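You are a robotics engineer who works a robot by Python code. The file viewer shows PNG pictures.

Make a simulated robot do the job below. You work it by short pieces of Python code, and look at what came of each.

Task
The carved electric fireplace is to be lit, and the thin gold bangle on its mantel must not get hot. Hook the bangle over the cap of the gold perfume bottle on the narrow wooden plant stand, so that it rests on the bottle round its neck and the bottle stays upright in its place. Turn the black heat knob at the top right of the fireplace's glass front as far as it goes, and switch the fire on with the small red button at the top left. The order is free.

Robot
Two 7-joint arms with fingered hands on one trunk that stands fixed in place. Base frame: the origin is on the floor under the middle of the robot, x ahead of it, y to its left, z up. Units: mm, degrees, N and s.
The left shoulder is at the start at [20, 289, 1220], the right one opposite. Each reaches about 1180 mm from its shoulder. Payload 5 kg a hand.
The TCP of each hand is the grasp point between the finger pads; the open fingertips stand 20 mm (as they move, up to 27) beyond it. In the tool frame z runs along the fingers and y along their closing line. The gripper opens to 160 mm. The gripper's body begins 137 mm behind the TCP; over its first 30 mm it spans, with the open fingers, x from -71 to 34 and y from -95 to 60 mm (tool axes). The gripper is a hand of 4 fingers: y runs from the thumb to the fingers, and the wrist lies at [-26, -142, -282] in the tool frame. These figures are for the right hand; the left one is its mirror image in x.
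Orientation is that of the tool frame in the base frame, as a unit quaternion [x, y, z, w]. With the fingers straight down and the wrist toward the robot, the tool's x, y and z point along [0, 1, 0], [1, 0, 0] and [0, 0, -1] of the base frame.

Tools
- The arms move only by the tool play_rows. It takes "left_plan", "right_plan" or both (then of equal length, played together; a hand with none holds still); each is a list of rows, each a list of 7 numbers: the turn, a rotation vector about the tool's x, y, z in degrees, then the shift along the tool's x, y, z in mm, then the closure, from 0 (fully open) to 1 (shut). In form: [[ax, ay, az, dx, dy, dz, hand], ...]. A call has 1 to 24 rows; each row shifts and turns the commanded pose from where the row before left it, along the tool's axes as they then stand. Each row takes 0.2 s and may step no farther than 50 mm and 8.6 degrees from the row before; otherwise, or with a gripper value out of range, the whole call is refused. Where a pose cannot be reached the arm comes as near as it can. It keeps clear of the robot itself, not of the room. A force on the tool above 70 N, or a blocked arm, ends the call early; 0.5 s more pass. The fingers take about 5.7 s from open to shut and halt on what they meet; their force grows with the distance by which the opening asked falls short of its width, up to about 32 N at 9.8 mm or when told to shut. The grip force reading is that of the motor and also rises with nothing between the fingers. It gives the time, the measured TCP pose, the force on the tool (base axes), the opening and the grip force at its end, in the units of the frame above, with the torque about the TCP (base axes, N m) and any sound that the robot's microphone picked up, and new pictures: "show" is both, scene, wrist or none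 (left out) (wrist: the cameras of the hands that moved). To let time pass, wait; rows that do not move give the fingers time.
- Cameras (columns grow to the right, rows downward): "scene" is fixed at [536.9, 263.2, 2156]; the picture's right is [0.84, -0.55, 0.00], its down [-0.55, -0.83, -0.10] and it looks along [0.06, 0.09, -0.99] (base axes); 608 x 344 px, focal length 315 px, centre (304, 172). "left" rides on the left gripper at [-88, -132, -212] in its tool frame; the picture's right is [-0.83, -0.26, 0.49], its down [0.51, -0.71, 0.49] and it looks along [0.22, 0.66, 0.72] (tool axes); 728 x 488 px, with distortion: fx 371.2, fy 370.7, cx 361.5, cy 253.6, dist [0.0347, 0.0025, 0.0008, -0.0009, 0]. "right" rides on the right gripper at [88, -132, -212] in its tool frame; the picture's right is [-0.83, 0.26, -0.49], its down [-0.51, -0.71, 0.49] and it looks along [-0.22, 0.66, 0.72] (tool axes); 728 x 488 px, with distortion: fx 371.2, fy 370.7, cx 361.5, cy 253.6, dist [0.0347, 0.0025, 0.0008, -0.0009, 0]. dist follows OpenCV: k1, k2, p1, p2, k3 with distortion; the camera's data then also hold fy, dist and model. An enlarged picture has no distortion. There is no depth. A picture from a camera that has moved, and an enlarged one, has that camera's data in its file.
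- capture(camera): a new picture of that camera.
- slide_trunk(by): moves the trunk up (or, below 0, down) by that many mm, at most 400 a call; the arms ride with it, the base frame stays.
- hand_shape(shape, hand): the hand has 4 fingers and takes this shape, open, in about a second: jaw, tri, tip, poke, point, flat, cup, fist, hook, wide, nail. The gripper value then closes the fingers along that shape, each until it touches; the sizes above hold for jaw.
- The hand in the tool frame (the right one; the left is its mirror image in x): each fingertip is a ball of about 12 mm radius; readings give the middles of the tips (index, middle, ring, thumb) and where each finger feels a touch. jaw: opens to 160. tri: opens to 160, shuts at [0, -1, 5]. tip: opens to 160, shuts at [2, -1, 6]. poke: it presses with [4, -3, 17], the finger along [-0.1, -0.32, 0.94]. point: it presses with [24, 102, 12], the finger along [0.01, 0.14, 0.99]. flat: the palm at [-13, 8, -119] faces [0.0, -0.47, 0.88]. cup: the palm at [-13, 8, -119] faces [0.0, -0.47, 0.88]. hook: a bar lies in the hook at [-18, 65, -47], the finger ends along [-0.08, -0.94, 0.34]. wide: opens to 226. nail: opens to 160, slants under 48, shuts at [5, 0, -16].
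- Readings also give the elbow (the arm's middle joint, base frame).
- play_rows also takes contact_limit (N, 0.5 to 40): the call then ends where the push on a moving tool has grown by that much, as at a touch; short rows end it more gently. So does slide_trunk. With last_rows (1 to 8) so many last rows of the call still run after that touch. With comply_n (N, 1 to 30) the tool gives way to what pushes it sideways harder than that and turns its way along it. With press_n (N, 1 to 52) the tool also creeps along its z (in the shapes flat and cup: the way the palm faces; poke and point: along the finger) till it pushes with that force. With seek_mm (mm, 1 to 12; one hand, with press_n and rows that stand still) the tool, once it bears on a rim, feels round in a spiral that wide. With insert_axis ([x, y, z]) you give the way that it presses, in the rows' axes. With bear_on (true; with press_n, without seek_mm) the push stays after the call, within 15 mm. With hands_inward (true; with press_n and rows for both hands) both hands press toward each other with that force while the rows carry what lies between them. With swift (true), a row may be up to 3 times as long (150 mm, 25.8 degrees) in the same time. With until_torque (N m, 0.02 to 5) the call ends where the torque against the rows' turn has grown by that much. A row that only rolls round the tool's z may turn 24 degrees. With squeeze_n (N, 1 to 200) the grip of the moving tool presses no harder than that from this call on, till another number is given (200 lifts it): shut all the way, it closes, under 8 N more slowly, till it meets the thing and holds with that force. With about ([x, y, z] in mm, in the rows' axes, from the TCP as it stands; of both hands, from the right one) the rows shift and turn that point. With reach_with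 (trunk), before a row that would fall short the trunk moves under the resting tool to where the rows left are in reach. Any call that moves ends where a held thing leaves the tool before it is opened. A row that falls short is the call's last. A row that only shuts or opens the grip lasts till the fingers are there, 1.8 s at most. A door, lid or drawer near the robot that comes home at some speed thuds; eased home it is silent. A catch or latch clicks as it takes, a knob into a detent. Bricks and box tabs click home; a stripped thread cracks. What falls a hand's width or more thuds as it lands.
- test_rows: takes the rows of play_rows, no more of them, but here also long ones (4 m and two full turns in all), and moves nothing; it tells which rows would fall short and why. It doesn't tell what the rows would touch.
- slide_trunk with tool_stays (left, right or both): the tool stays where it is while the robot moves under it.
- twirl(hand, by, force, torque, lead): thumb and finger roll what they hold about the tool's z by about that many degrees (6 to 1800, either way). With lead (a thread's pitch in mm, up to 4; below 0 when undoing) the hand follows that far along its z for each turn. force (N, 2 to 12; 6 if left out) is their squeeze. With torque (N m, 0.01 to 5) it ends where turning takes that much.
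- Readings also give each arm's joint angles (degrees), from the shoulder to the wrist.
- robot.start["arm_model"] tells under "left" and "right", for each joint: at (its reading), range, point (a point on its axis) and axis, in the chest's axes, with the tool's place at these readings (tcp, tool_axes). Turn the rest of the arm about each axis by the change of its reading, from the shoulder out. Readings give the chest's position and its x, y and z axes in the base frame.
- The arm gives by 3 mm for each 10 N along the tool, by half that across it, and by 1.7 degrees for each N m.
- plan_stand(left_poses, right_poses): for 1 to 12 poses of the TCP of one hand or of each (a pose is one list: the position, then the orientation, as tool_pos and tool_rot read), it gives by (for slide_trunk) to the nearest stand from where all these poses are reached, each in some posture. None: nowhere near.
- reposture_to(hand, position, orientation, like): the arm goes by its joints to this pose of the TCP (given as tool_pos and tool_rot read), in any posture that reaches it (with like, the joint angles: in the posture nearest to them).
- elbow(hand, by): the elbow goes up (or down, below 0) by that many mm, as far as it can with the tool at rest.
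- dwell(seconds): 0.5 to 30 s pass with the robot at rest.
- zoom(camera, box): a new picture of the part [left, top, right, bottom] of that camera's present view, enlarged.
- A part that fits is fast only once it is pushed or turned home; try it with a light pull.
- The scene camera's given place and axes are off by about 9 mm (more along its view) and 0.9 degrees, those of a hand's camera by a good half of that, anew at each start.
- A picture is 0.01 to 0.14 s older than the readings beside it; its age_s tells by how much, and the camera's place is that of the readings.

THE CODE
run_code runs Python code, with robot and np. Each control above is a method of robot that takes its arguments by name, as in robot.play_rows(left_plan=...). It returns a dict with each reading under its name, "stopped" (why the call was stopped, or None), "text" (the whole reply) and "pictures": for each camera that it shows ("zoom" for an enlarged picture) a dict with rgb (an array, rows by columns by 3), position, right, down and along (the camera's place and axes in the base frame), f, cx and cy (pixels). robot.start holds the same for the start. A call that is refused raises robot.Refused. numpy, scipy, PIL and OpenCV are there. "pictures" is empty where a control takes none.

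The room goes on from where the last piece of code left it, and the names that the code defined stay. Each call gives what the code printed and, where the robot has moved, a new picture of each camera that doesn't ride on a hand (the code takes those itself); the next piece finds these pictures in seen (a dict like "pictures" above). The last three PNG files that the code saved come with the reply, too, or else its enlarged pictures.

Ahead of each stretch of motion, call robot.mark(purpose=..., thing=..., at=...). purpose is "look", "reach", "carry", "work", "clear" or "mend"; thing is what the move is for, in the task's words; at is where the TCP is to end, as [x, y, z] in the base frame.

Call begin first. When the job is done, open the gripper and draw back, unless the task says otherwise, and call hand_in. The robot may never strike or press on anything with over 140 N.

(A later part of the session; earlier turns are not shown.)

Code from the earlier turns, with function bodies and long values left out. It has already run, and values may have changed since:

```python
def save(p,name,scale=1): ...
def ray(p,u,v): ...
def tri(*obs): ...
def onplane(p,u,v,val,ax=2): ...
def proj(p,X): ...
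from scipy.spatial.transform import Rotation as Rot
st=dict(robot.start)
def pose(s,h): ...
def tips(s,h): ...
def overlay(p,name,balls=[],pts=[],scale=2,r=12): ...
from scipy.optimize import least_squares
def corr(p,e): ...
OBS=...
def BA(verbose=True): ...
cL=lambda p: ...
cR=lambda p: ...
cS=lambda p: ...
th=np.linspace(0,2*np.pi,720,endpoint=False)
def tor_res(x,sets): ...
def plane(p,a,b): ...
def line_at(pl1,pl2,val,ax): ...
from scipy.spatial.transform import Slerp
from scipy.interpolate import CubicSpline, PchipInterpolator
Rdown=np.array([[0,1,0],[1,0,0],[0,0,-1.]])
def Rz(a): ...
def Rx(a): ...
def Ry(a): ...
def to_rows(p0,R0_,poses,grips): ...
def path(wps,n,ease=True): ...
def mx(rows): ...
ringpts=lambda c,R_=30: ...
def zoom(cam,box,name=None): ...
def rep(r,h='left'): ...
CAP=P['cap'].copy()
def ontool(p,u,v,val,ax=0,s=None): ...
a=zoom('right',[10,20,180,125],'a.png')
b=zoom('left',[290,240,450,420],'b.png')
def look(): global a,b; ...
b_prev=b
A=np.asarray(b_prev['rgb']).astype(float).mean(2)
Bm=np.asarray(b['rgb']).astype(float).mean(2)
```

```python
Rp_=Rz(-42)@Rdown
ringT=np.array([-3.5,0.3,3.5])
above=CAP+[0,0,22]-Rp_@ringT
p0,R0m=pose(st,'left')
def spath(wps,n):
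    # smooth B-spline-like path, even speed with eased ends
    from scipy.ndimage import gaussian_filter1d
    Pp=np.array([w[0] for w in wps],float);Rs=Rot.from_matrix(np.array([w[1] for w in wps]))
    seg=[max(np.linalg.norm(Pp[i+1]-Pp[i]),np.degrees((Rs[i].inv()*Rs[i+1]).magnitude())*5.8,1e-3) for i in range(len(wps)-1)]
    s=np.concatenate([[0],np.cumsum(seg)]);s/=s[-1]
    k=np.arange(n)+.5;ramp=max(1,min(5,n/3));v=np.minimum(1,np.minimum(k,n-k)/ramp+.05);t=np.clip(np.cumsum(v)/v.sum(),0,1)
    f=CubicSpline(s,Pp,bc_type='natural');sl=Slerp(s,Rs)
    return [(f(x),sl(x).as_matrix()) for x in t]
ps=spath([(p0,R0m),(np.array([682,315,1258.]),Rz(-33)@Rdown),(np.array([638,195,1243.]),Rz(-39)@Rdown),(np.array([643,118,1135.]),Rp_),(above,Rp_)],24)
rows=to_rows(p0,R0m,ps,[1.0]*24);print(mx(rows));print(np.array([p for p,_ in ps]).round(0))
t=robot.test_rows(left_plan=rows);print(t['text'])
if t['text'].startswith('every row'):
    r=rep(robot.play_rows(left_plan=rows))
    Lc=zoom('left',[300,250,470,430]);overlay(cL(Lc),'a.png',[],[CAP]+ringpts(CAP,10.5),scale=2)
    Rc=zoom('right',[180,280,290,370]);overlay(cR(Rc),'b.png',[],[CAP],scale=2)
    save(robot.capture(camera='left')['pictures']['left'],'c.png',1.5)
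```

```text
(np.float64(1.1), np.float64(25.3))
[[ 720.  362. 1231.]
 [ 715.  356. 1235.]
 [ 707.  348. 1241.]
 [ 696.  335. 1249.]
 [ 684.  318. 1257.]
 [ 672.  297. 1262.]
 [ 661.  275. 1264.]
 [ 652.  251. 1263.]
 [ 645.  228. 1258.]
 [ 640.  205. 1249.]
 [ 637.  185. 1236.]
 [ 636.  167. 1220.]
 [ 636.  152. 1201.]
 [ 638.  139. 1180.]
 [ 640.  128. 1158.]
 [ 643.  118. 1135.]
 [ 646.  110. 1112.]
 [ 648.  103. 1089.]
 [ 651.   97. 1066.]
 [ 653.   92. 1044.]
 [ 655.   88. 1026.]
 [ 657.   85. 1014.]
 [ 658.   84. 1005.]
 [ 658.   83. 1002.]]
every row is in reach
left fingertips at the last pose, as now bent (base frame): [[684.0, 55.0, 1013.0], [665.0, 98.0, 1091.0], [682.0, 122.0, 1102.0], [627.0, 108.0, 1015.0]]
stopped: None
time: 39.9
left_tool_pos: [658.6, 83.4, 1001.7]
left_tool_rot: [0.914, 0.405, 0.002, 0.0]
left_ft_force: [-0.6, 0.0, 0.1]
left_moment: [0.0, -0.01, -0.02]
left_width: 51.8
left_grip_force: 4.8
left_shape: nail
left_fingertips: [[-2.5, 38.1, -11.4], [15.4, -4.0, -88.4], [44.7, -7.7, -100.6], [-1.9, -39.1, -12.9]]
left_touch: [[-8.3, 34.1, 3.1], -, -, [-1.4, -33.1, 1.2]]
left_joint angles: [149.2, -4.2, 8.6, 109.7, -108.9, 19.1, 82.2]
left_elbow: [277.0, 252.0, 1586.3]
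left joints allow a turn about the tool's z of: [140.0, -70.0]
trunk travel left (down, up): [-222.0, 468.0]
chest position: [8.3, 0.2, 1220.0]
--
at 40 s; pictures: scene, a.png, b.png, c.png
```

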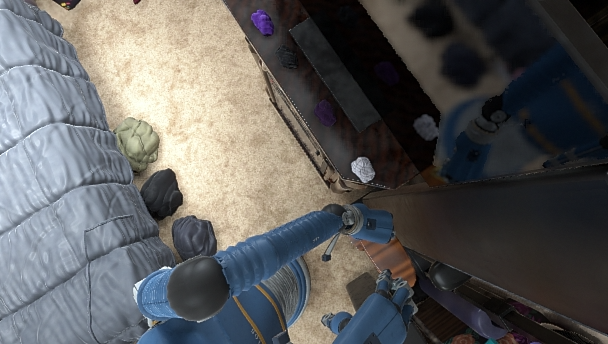

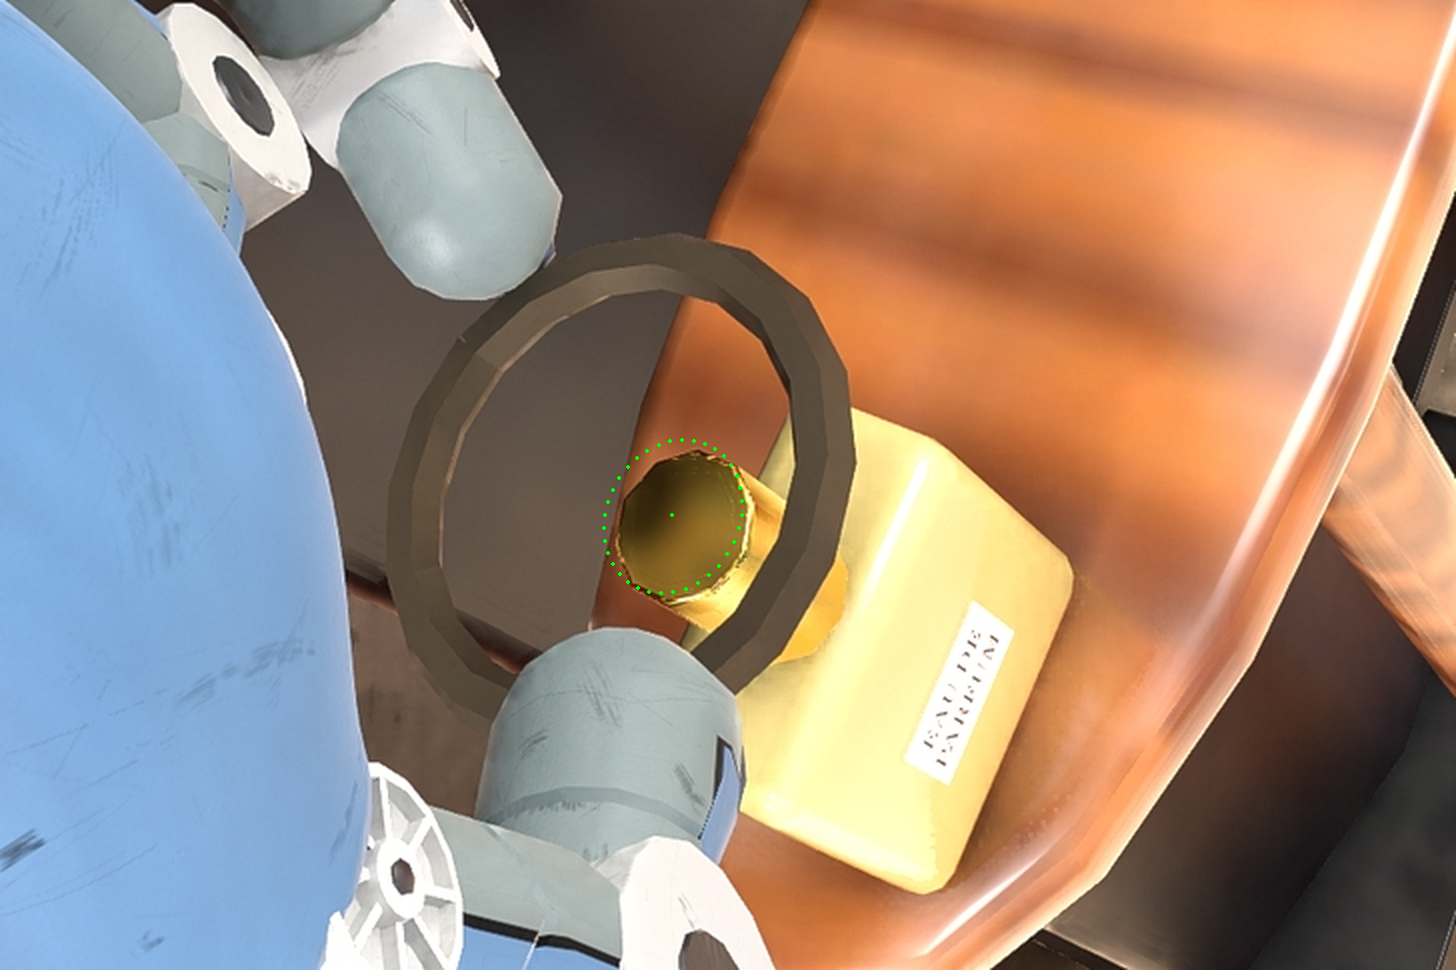

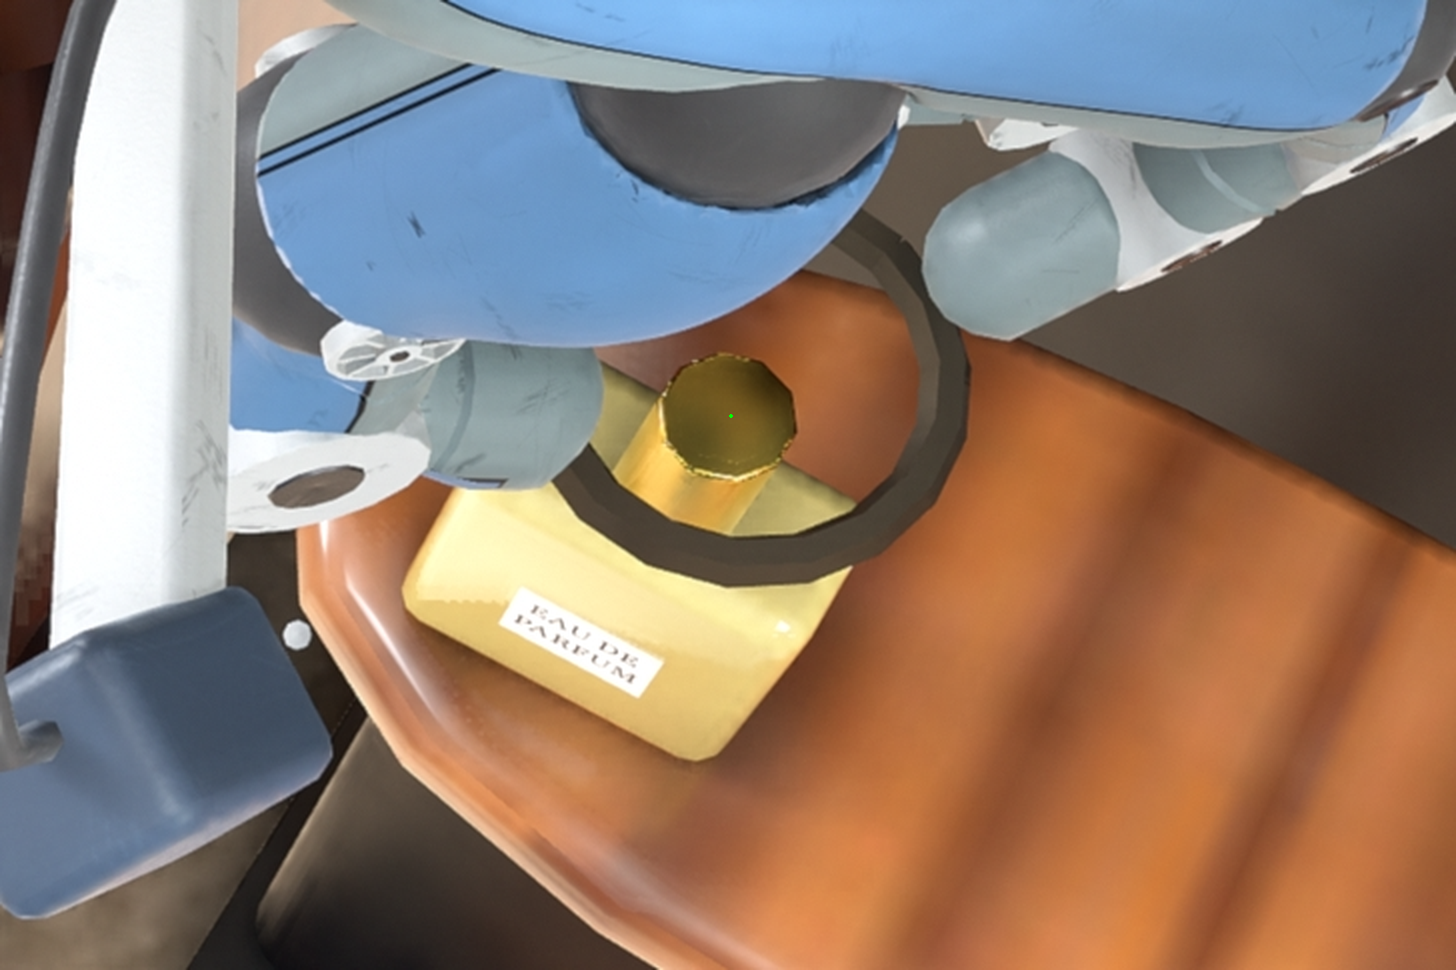

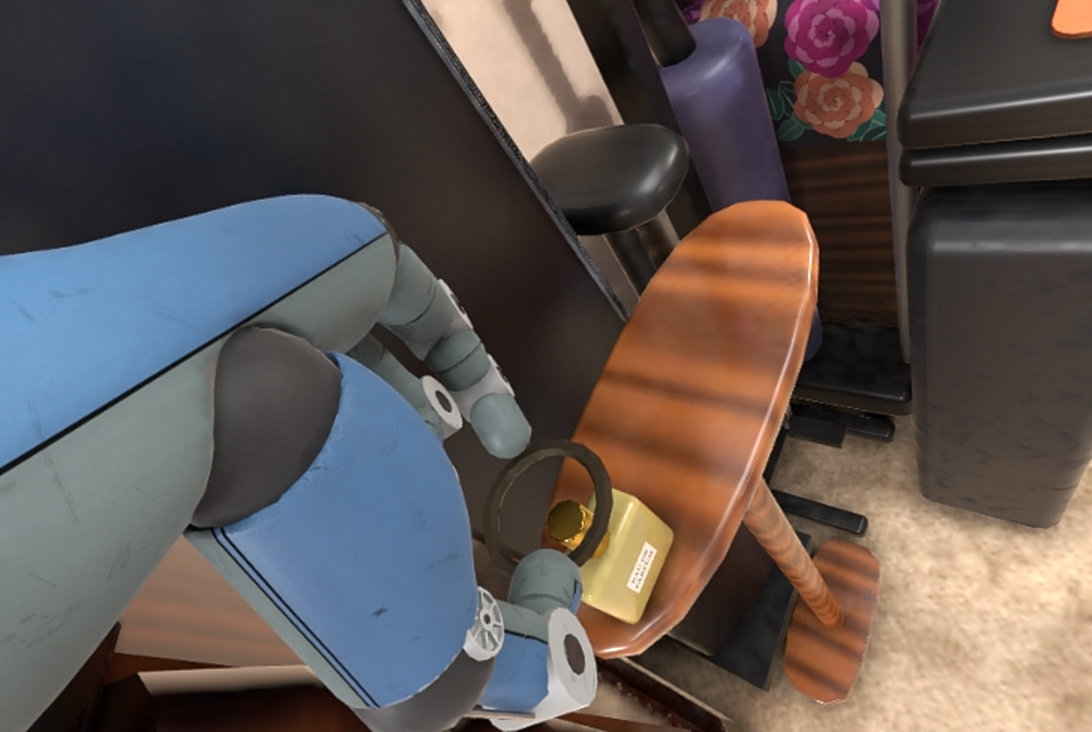

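```python
OBS['cap']+=[('l',Lc,685/2,526/2),('r',Rc,728/2,417/2)]
OBS['labTL']+=[('l',Lc,904/2,758/2)];OBS['labBL']+=[('l',Lc,947/2,785/2)];OBS['labTR']+=[('l',Lc,974/2,600/2)];OBS['labBR']+=[('l',Lc,1014/2,631/2)]
E,P=BA()
cap=tri((cL(Lc),685/2,526/2),(cR(Rc),728/2,417/2));print('cap',cap)
def tor_res2(x,sets):
    c=x[:3];Q=Rot.from_rotvec(np.radians([x[3],x[4],0])).as_matrix();C=c+29.9*np.stack([np.cos(th),np.sin(th),0*th],1)@Q.T;out=[]
    for p,pts in sets:
        for u,v in pts:
            o,d=ray(p,u/2,v/2);W=C-o;out.append(np.min(np.linalg.norm(W-np.outer(W@d,d),axis=1))-3.56)
    return out
q1=[(387,568),(390,490),(415,410),(458,342),(555,258),(615,240),(680,233),(750,251),(808,298),(847,372),(856,465),(836,560),(790,640),(408,640),(445,695),(441,560),(444,490),(467,425),(502,372),(552,322),(612,298),(667,292),(720,305),(763,342),(790,400),(794,475),(779,545),(742,607),(457,610)]
q2=[(865,210),(902,240),(960,330),(970,375),(966,430),(938,500),(885,553),(815,583),(728,586),(650,565),(590,525),(835,243),(875,275),(907,322),(920,380),(914,430),(890,478),(850,515),(795,535),(730,537),(670,520),(622,486)]
sol=least_squares(tor_res2,[656,80,998,0,0],args=([(cL(Lc),q1),(cR(Rc),q2)],));print(sol.x.round(2),np.std(sol.fun))
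pt,Rt_=pose(st,'left');print(Rt_.T@(sol.x[:3]-pt))
print('bottom FL',tri((cL(Lc),935/2,891/2),(cR(Rc),406/2,608/2)),'FR',tri((cL(Lc),1073/2,580/2),(cR(Rc),700/2,759/2)))
print('cap base front', onplane(cL(Lc),838/2,625/2,cap[0][0]-10.3,0))
```

```text
cost 22.92141179002192 {'l': array([ 1.92, -2.7 ,  6.07,  0.11,  0.2 ,  0.74]), 'r': array([ 1.46, -1.12, -2.05,  0.32,  0.23, -0.05]), 's': array([ 0.12, -0.66, -6.99, -0.03, -1.36,  0.12])}
bangle [ 726.6  354.1 1204.7] [1.8 1.1 2.1]
seam [ 760.   354.3 1206.1] [1.8 1.1 2.1]
tvc [ 782.8  366.5 1199.1] [1.8 1.1 2.2]
cap [656.9  78.9 973.4] [1.3 1.  1.8]
labTL [642.4  91.8 914.2] [1.3 1.  1.9]
labBR [641.2  66.3 897.4] [1.3 1.  2. ]
labBL [642.2  92.1 896.6] [1.3 1.  1.9]
labTR [641.5  66.3 915.1] [1.3 1.  1.9]
knob [687.9 448.3 670.2] [2.4 1.7 4.4]
marko [686.9 457.6 675.6] [2.5 1.7 4.5]
glassTR [705.6 413.2 618.2] [2.6 1.7 5. ]
ventBR [706.5 538.1 642.4] [2.7 2.1 5.1]
ventTR [706.7 537.8 679.1] [2.6 2.  4.8]
LOW [706.9 448.6 690.7] [2.5 1.7 4.4]
OFF [706.4 466.2 681.5] [2.5 1.8 4.6]
HIGH [706.2 430.4 681.9] [2.5 1.7 4.5]
button [702.9 868.7 673.3] [3.9 4.6 9.6]
cap (array([656.9,  79.1, 973.1]), [0.3, 0.3])
[ 6.5168e+02  8.0510e+01  1.0005e+03 -7.1000e-01  2.6200e+00] 0.37707774855273496
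[-6.78996499 -3.18974196  1.16546985]
bottom FL (array([633.3, 106.7, 907.5]), [0.3, 0.3]) FR (array([647.7,  51.2, 867.9]), [0.1, 0.1])
cap base front [646.6  80.2 941.7]
at 40 s; pictures: none, as the robot has not moved
```

```python
p0,R0m=pose(st,'left')
tg=p0+np.array([1.5,-0.9,0]);tg[2]=957
ps=path([(p0,R0m),(tg+[0,0,25],R0m),(tg,R0m)],9)
rows=to_rows(p0,R0m,ps,[1.0]*9)
r=rep(robot.play_rows(left_plan=rows))
Lc2=zoom('left',[300,250,470,430]);save(Lc2,'a.png',2)
Rc2=zoom('right',[180,285,290,375]);save(Rc2,'b.png',2)
```

```text
stopped: None
time: 42.1
left_tool_pos: [660.3, 83.9, 957.1]
left_tool_rot: [0.914, 0.405, 0.002, -0.002]
left_ft_force: [1.0, 0.1, 0.2]
left_moment: [0.02, -0.01, 0.01]
left_width: 51.8
left_grip_force: 5.3
left_shape: nail
left_fingertips: [[-2.5, 38.1, -11.4], [15.4, -4.0, -88.4], [44.7, -7.7, -100.6], [-1.9, -39.1, -12.9]]
left_touch: [[-8.2, 34.1, 2.3], -, -, [-0.9, -33.1, 0.8]]
left_joint angles: [143.5, 1.8, 13.7, 110.0, -104.5, 10.8, 72.7]
left_elbow: [312.6, 296.2, 1560.0]
left joints allow a turn about the tool's z of: [140.0, -120.0]
trunk travel left (down, up): [-222.0, 468.0]
chest position: [8.5, 0.4, 1220.3]
--
at 42 s; pictures: scene, a.png, b.png
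```

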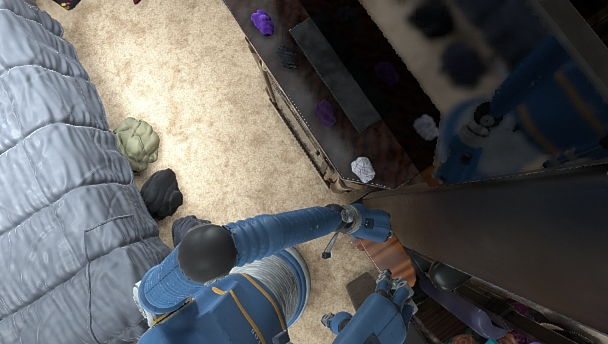

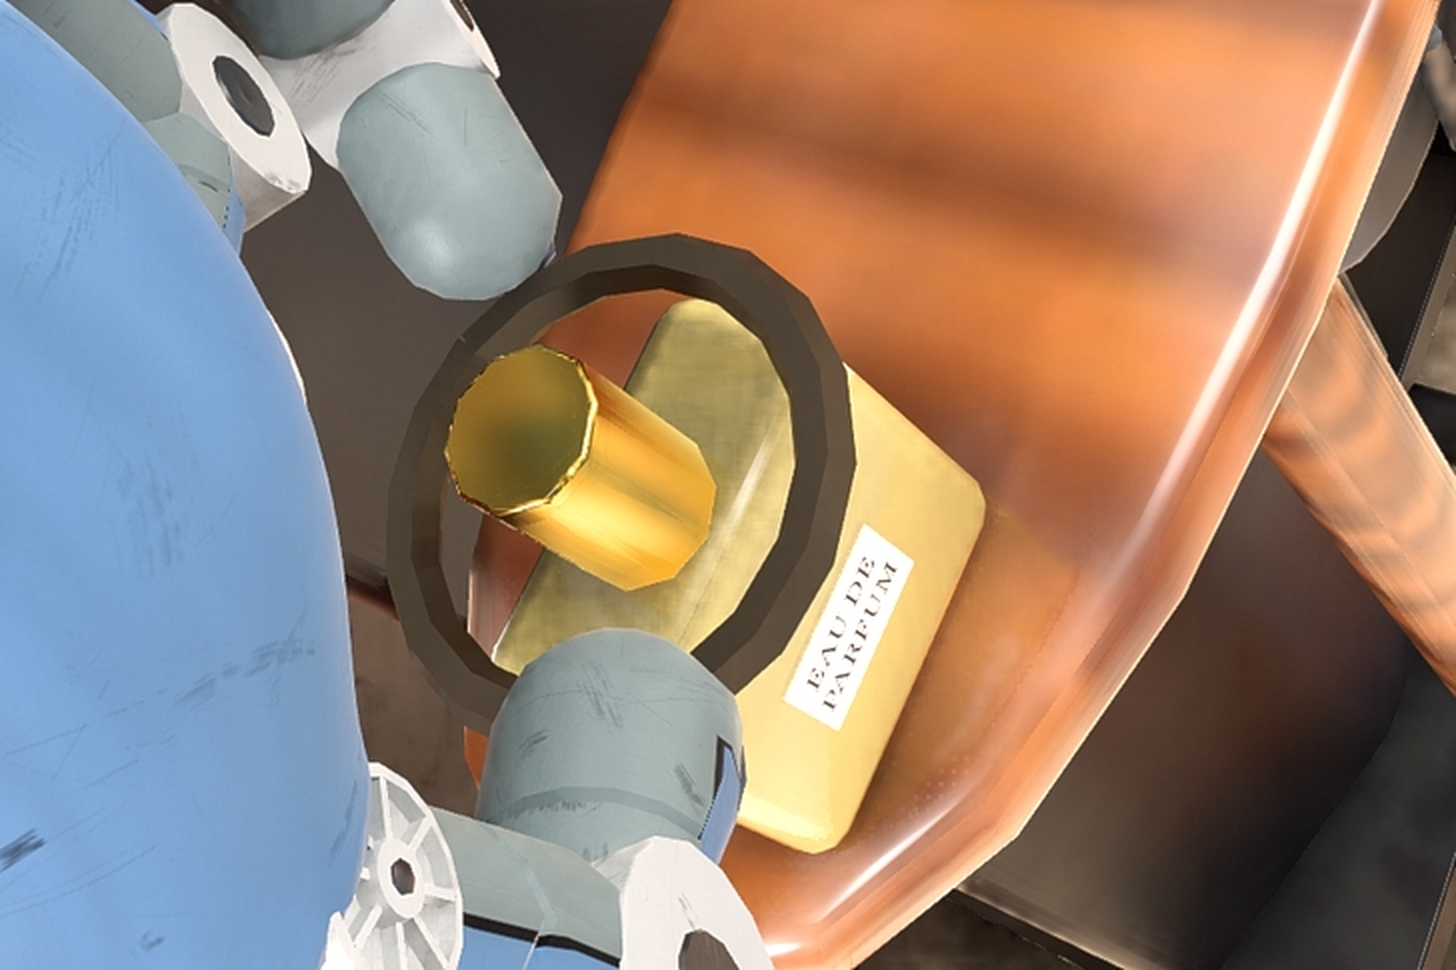

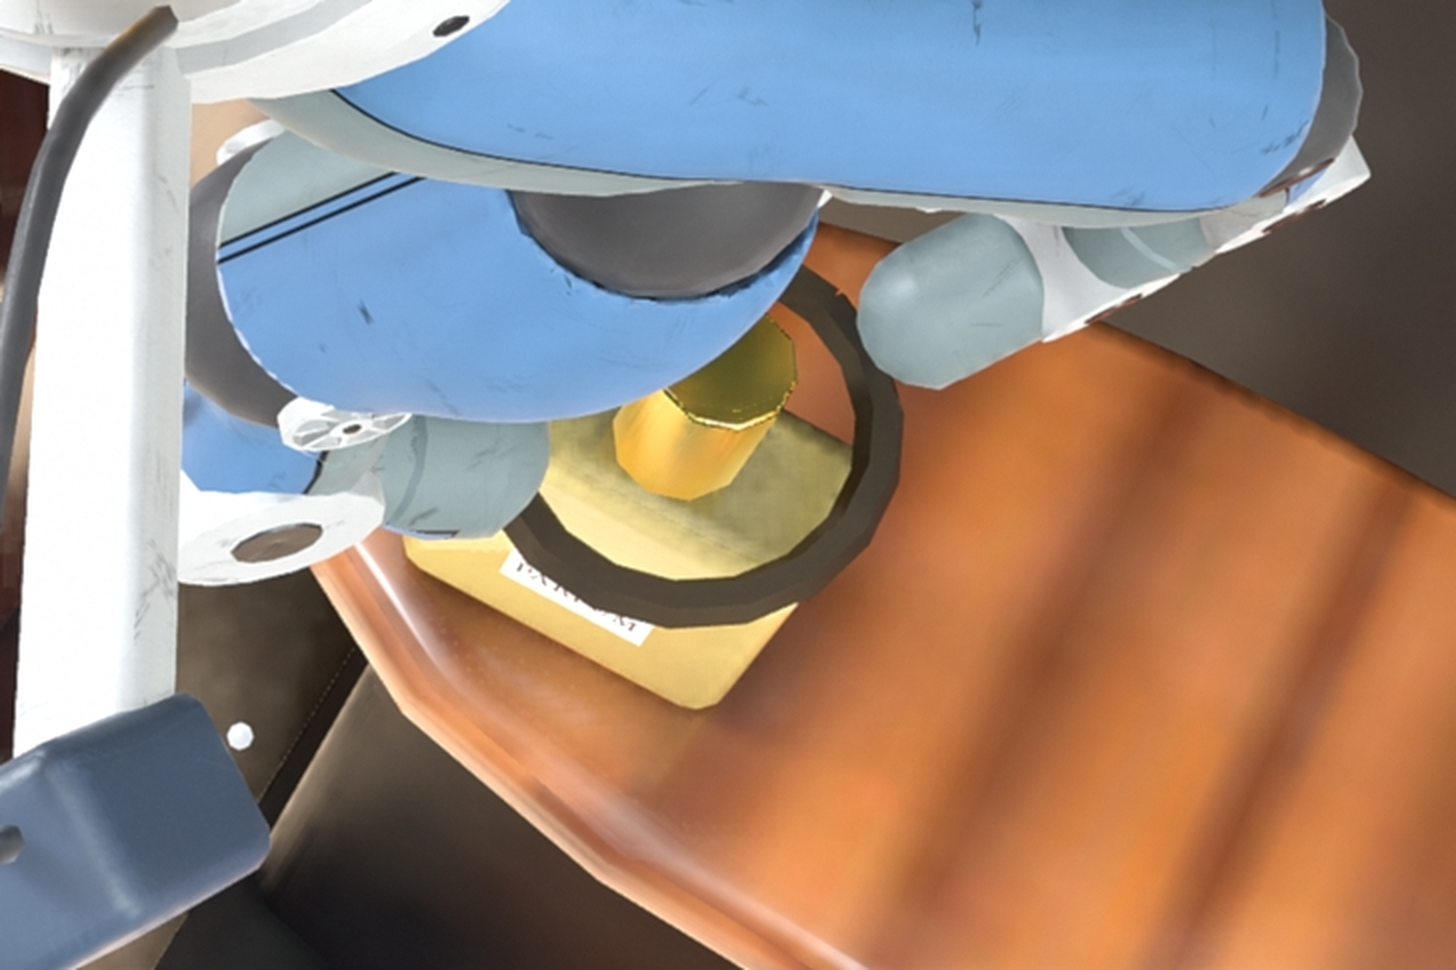

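```python
pt,Rt_=pose(st,'left');c=cL(Lc2)
sol=least_squares(lambda x:list(tor_res2(x,[(c,q1)]))+[(x[2]-(pt[2]-3))*2],[656,80,954,0,0]);print('ring',sol.x.round(2))
for zs in (940,943,946):
    base=np.array([onplane(c,u/2,v/2,zs) for u,v in [(700,443),(716,485),(709,540),(675,578),(630,590)]])
    s2=least_squares(lambda x:np.linalg.norm(base[:,:2]-x,axis=1)-10.6,[656,80]);
    print(zs,'cap base',s2.x.round(1),'back corners',onplane(c,680/2,301/2,zs-1),onplane(c,492/2,660/2,zs-1))
```

```text
ring [6.5588e+02 7.8600e+01 9.5410e+02 5.1000e-01 4.6000e-01]
940 cap base [658.5  78.8] back corners [668.7  50.8 939. ] [671.6 104.8 939. ]
943 cap base [656.6  79.1] back corners [666.5  51.4 942. ] [669.4 104.8 942. ]
946 cap base [654.8  79.4] back corners [664.4  52.1 945. ] [667.2 104.7 945. ]
at 42 s; pictures: none, as the robot has not moved
```

```python
d=Rt_.T@np.array([0.5,0,-2.0])
r=rep(robot.play_rows(left_plan=[[0,0,0,*map(float,d),1.0]]*2+[[0,0,0,0,0,0.8,1.0]]*8,contact_limit=1.2))
Lc2=zoom('left',[300,250,470,430]);save(Lc2,'a.png',2)
Rc2=zoom('right',[180,285,290,375]);save(Rc2,'b.png',2)
```

```text
stopped: None
time: 44.6
left_tool_pos: [661.7, 81.1, 947.1]
left_tool_rot: [0.914, 0.405, 0.002, -0.001]
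left_ft_force: [0.4, -0.6, -1.4]
left_moment: [-0.03, 0.01, -0.04]
left_width: 51.8
left_grip_force: 5.1
left_shape: nail
left_fingertips: [[-2.5, 38.1, -11.4], [15.4, -4.0, -88.4], [44.7, -7.7, -100.6], [-1.9, -39.1, -12.9]]
left_touch: [[-7.3, 34.0, 3.0], -, -, [-0.4, -32.9, 1.1]]
left_joint angles: [141.8, 3.6, 15.1, 109.8, -103.3, 8.6, 69.9]
left_elbow: [322.0, 309.2, 1549.4]
left joints allow a turn about the tool's z of: [150.0, -130.0]
trunk travel left (down, up): [-222.0, 468.0]
chest position: [8.5, 0.4, 1220.3]
--
at 45 s; pictures: scene, a.png, b.png
```

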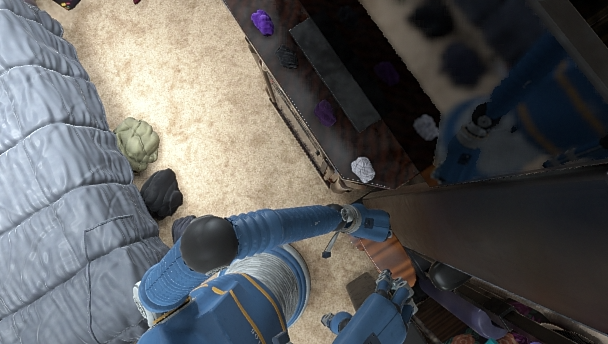

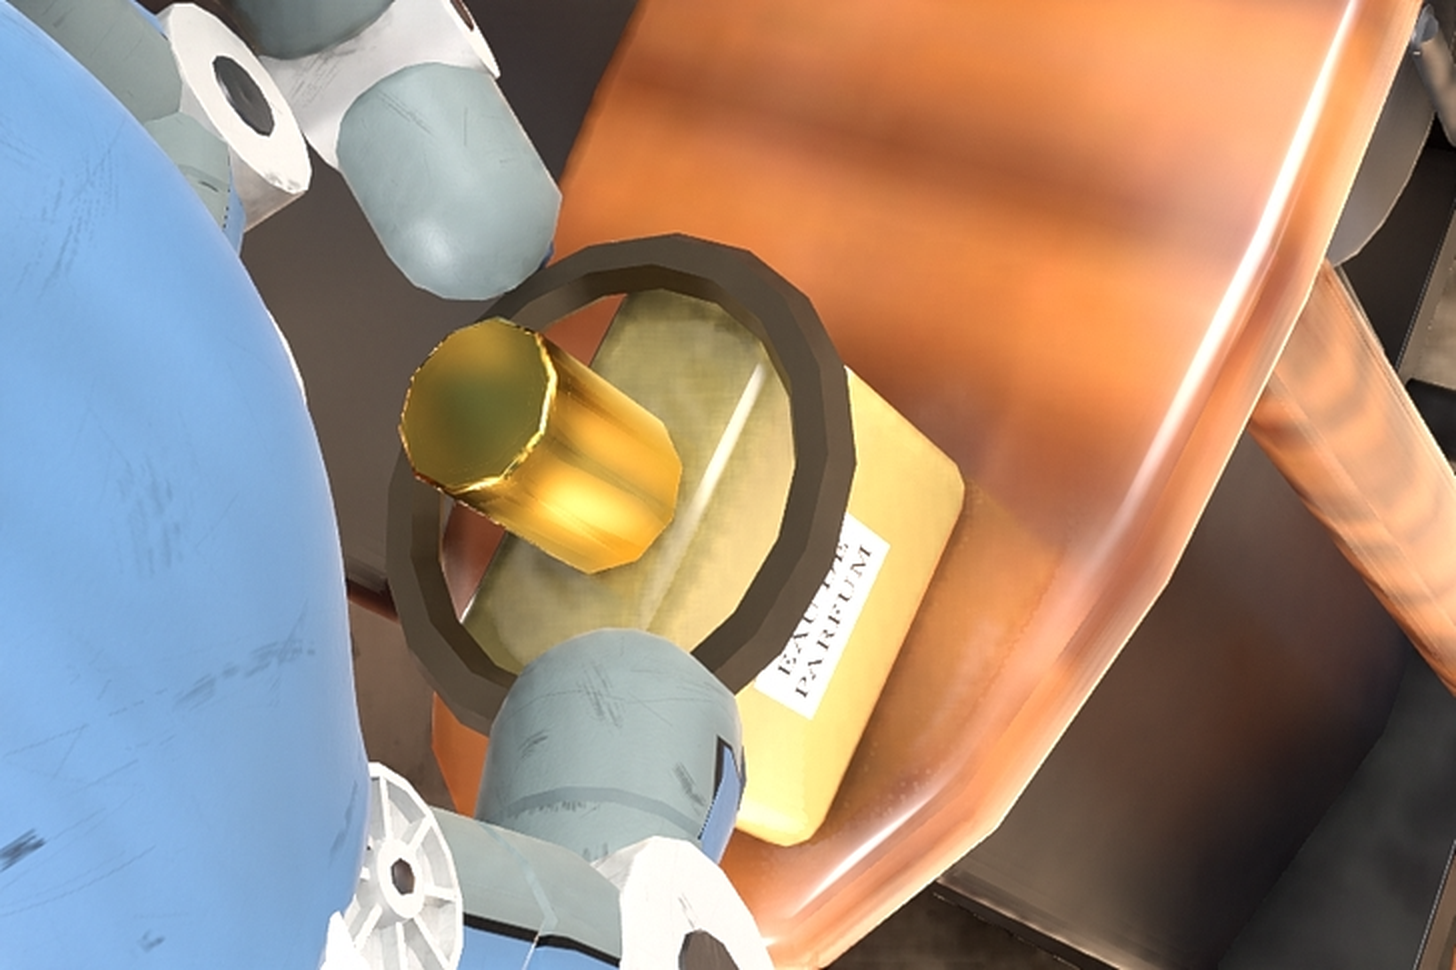

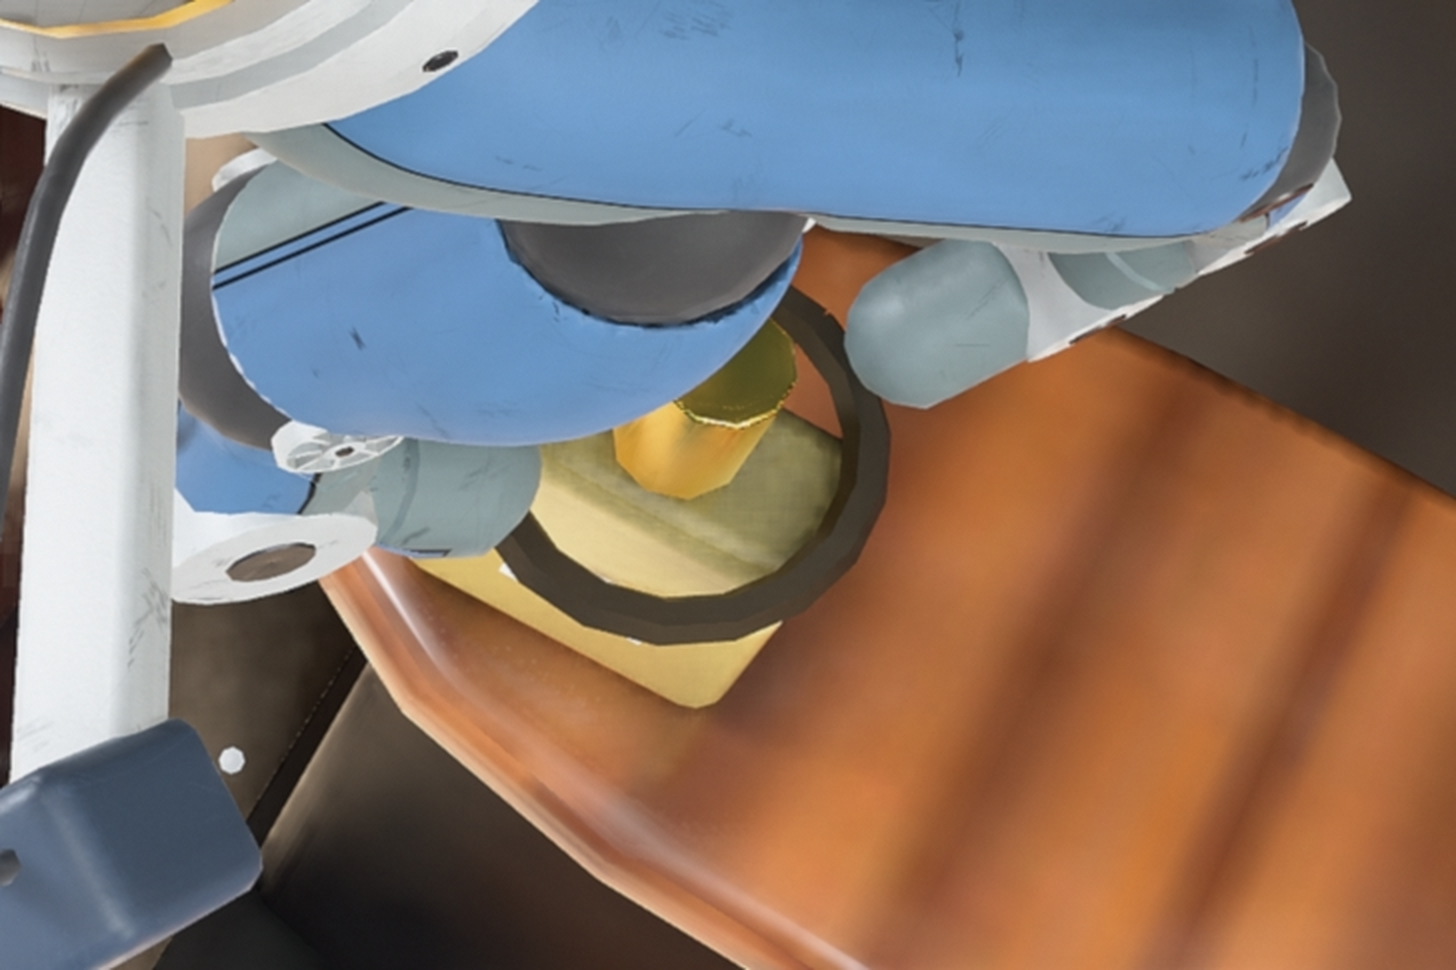

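```python
pt,Rt_=pose(st,'left');c=cL(Lc2)
sol=least_squares(lambda x:list(tor_res2(x,[(c,q1)]))+[(x[2]-(pt[2]-3))*2],[656,80,944,0,0]);print('ring',sol.x.round(2))
for zs in (936,938,940):
    base=np.array([onplane(c,u/2,v/2,zs) for u,v in [(665,421),(682,463),(674,519),(638,560),(591,573)]])
    s2=least_squares(lambda x:np.linalg.norm(base[:,:2]-x,axis=1)-10.6,[656,80]);
    print(zs,'cap base',s2.x.round(1))
for zs in (970,973,976): print(onplane(c,478/2,405/2,zs))
```

```text
ring [ 6.5538e+02  7.9180e+01  9.4403e+02 -3.5000e-01  1.6800e+00]
936 cap base [660.2  79.2]
938 cap base [659.   79.4]
940 cap base [657.7  79.5]
[658.5  79.7 970. ]
[656.   80.1 973. ]
[653.5  80.4 976. ]
at 45 s; pictures: none, as the robot has not moved
```

```python
d=Rt_.T@np.array([1.4,0.1,-0.2])
r=rep(robot.play_rows(left_plan=[[0,0,0,*map(float,d),1.0]]*2+[[0,0,0,0,0,0.7,1.0]]*6,contact_limit=1.2))
Lc2=zoom('left',[300,250,470,430]);save(Lc2,'a.png',2)
Rc2=zoom('right',[180,285,290,375]);save(Rc2,'b.png',2)
```

```text
stopped: stopped in row 7 (left hand): the force on the tool changed by as much as was asked; the commanded pose now lies on the row's line, as far along as the tool got
time: 46.4
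left_tool_pos: [663.1, 82.8, 946.2]
left_tool_rot: [0.914, 0.405, 0.002, 0.0]
left_ft_force: [0.2, 0.7, 1.4]
left_moment: [-0.03, -0.01, 0.02]
left_width: 51.6
left_grip_force: 4.8
left_shape: nail
left_fingertips: [[-2.5, 38.1, -11.4], [15.4, -4.0, -88.4], [44.7, -7.7, -100.6], [-1.9, -39.1, -12.9]]
left_touch: [[-7.2, 32.9, 2.9], -, -, [-0.3, -33.2, 1.0]]
left_joint angles: [141.5, 3.5, 15.0, 109.4, -103.1, 8.8, 69.7]
left_elbow: [327.1, 308.3, 1548.5]
left joints allow a turn about the tool's z of: [150.0, 0.0]
trunk travel left (down, up): [-222.0, 468.0]
chest position: [8.5, 0.5, 1220.3]
stopped in row 7 (left hand): the force on the tool changed by as much as was asked; the commanded pose now lies on the row's line, as far along as the tool got
--
at 46 s; pictures: scene, a.png, b.png
```

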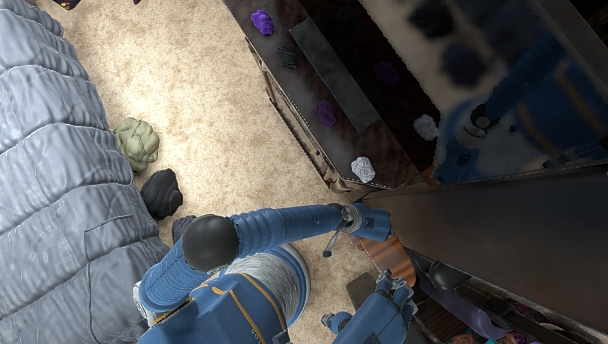

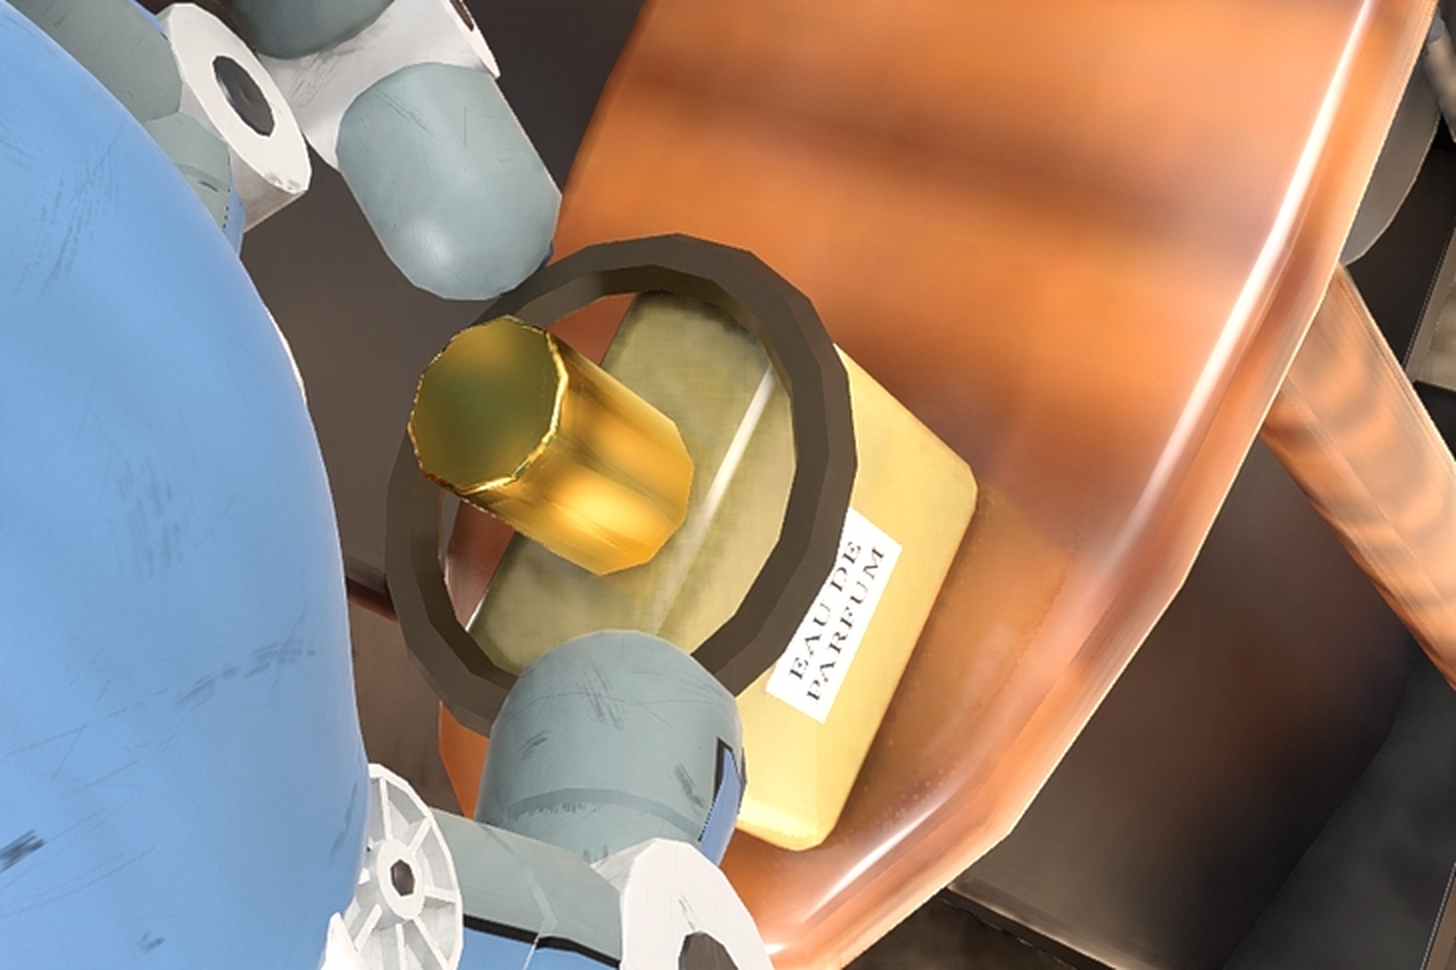

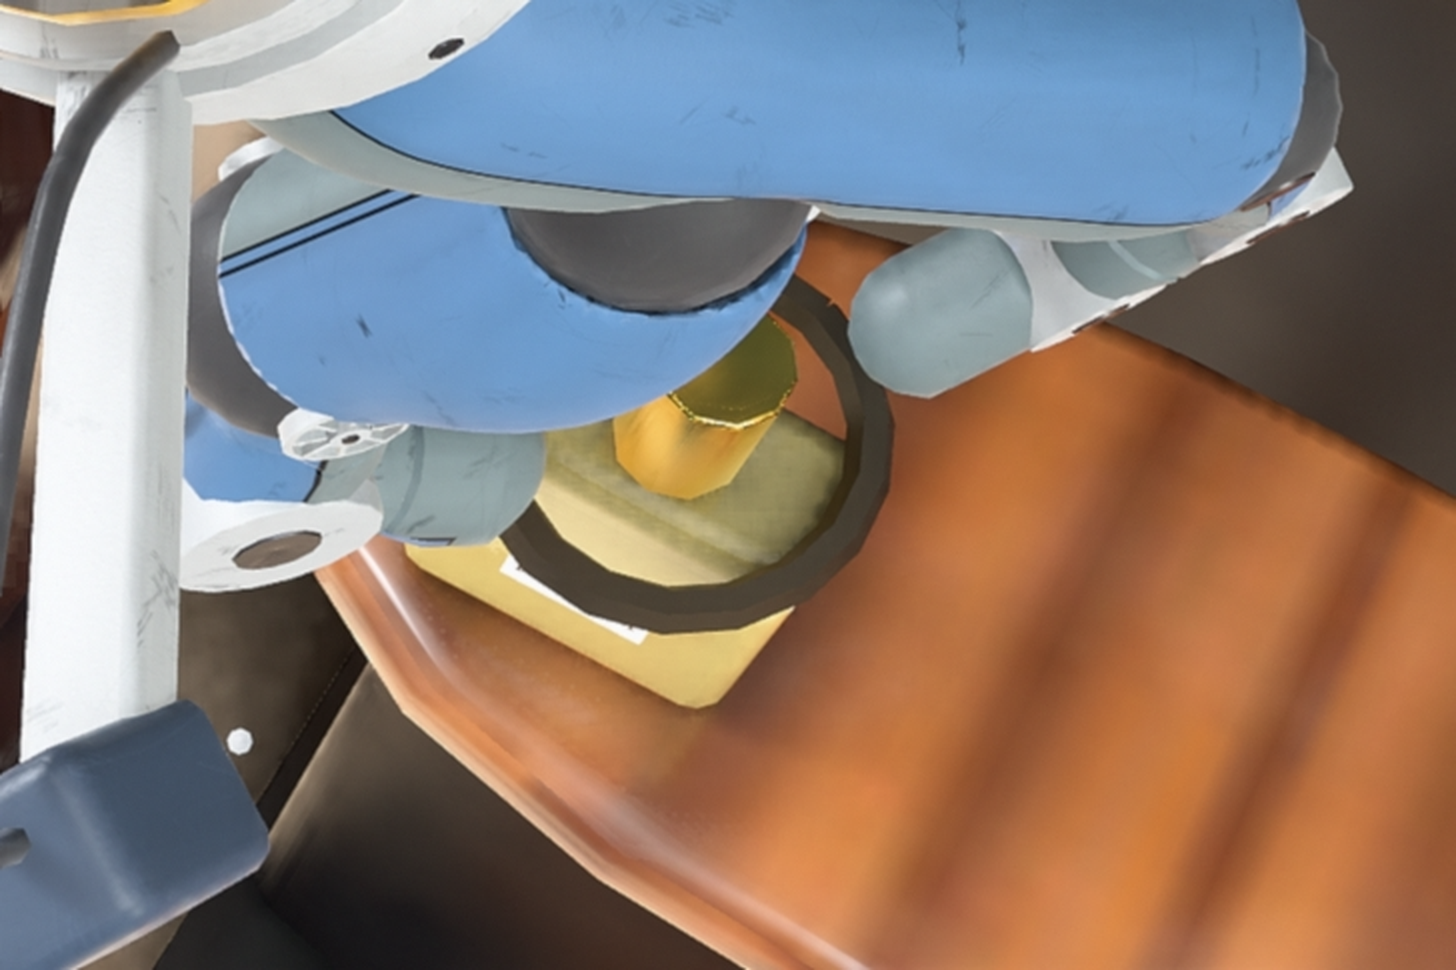

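```python
pt,Rt_=pose(st,'left')
robot.mark(purpose='clear',thing='thin gold bangle',at=[float(pt[0]),float(pt[1]),1010.0])
r=rep(robot.play_rows(left_plan=[[0,0,0,0,0,-0.8,0.655],[0,0,0,0,0,-1.2,0.63],[0,0,0,0,0,-1.2,0.61],[0,0,0,0,0,-1.0,0.59],[0,0,0,0,0,-1.0,0.59]]))
Lc2=zoom('left',[300,250,470,430]);save(Lc2,'a.png',1.5)
Rc2=zoom('right',[180,285,290,375]);save(Rc2,'b.png',1.5)
```

```text
stopped: None
time: 48.2
left_tool_pos: [663.1, 81.6, 950.0]
left_tool_rot: [0.914, 0.405, 0.002, 0.0]
left_ft_force: [-0.2, -0.6, -0.1]
left_moment: [-0.01, 0.02, 0.0]
left_width: 65.9
left_grip_force: 0.0
left_shape: nail
left_fingertips: [[-1.3, 44.9, 1.0], [16.4, -5.9, -73.5], [44.6, -11.0, -87.8], [-1.5, -45.9, -1.1]]
left_joint angles: [142.2, 2.5, 14.2, 109.4, -103.5, 10.0, 70.9]
left_elbow: [319.9, 298.4, 1554.3]
left joints allow a turn about the tool's z of: [150.0, 0.0]
trunk travel left (down, up): [-222.0, 468.0]
chest position: [8.5, 0.4, 1220.3]
--
at 48 s; pictures: scene, a.png, b.png
```

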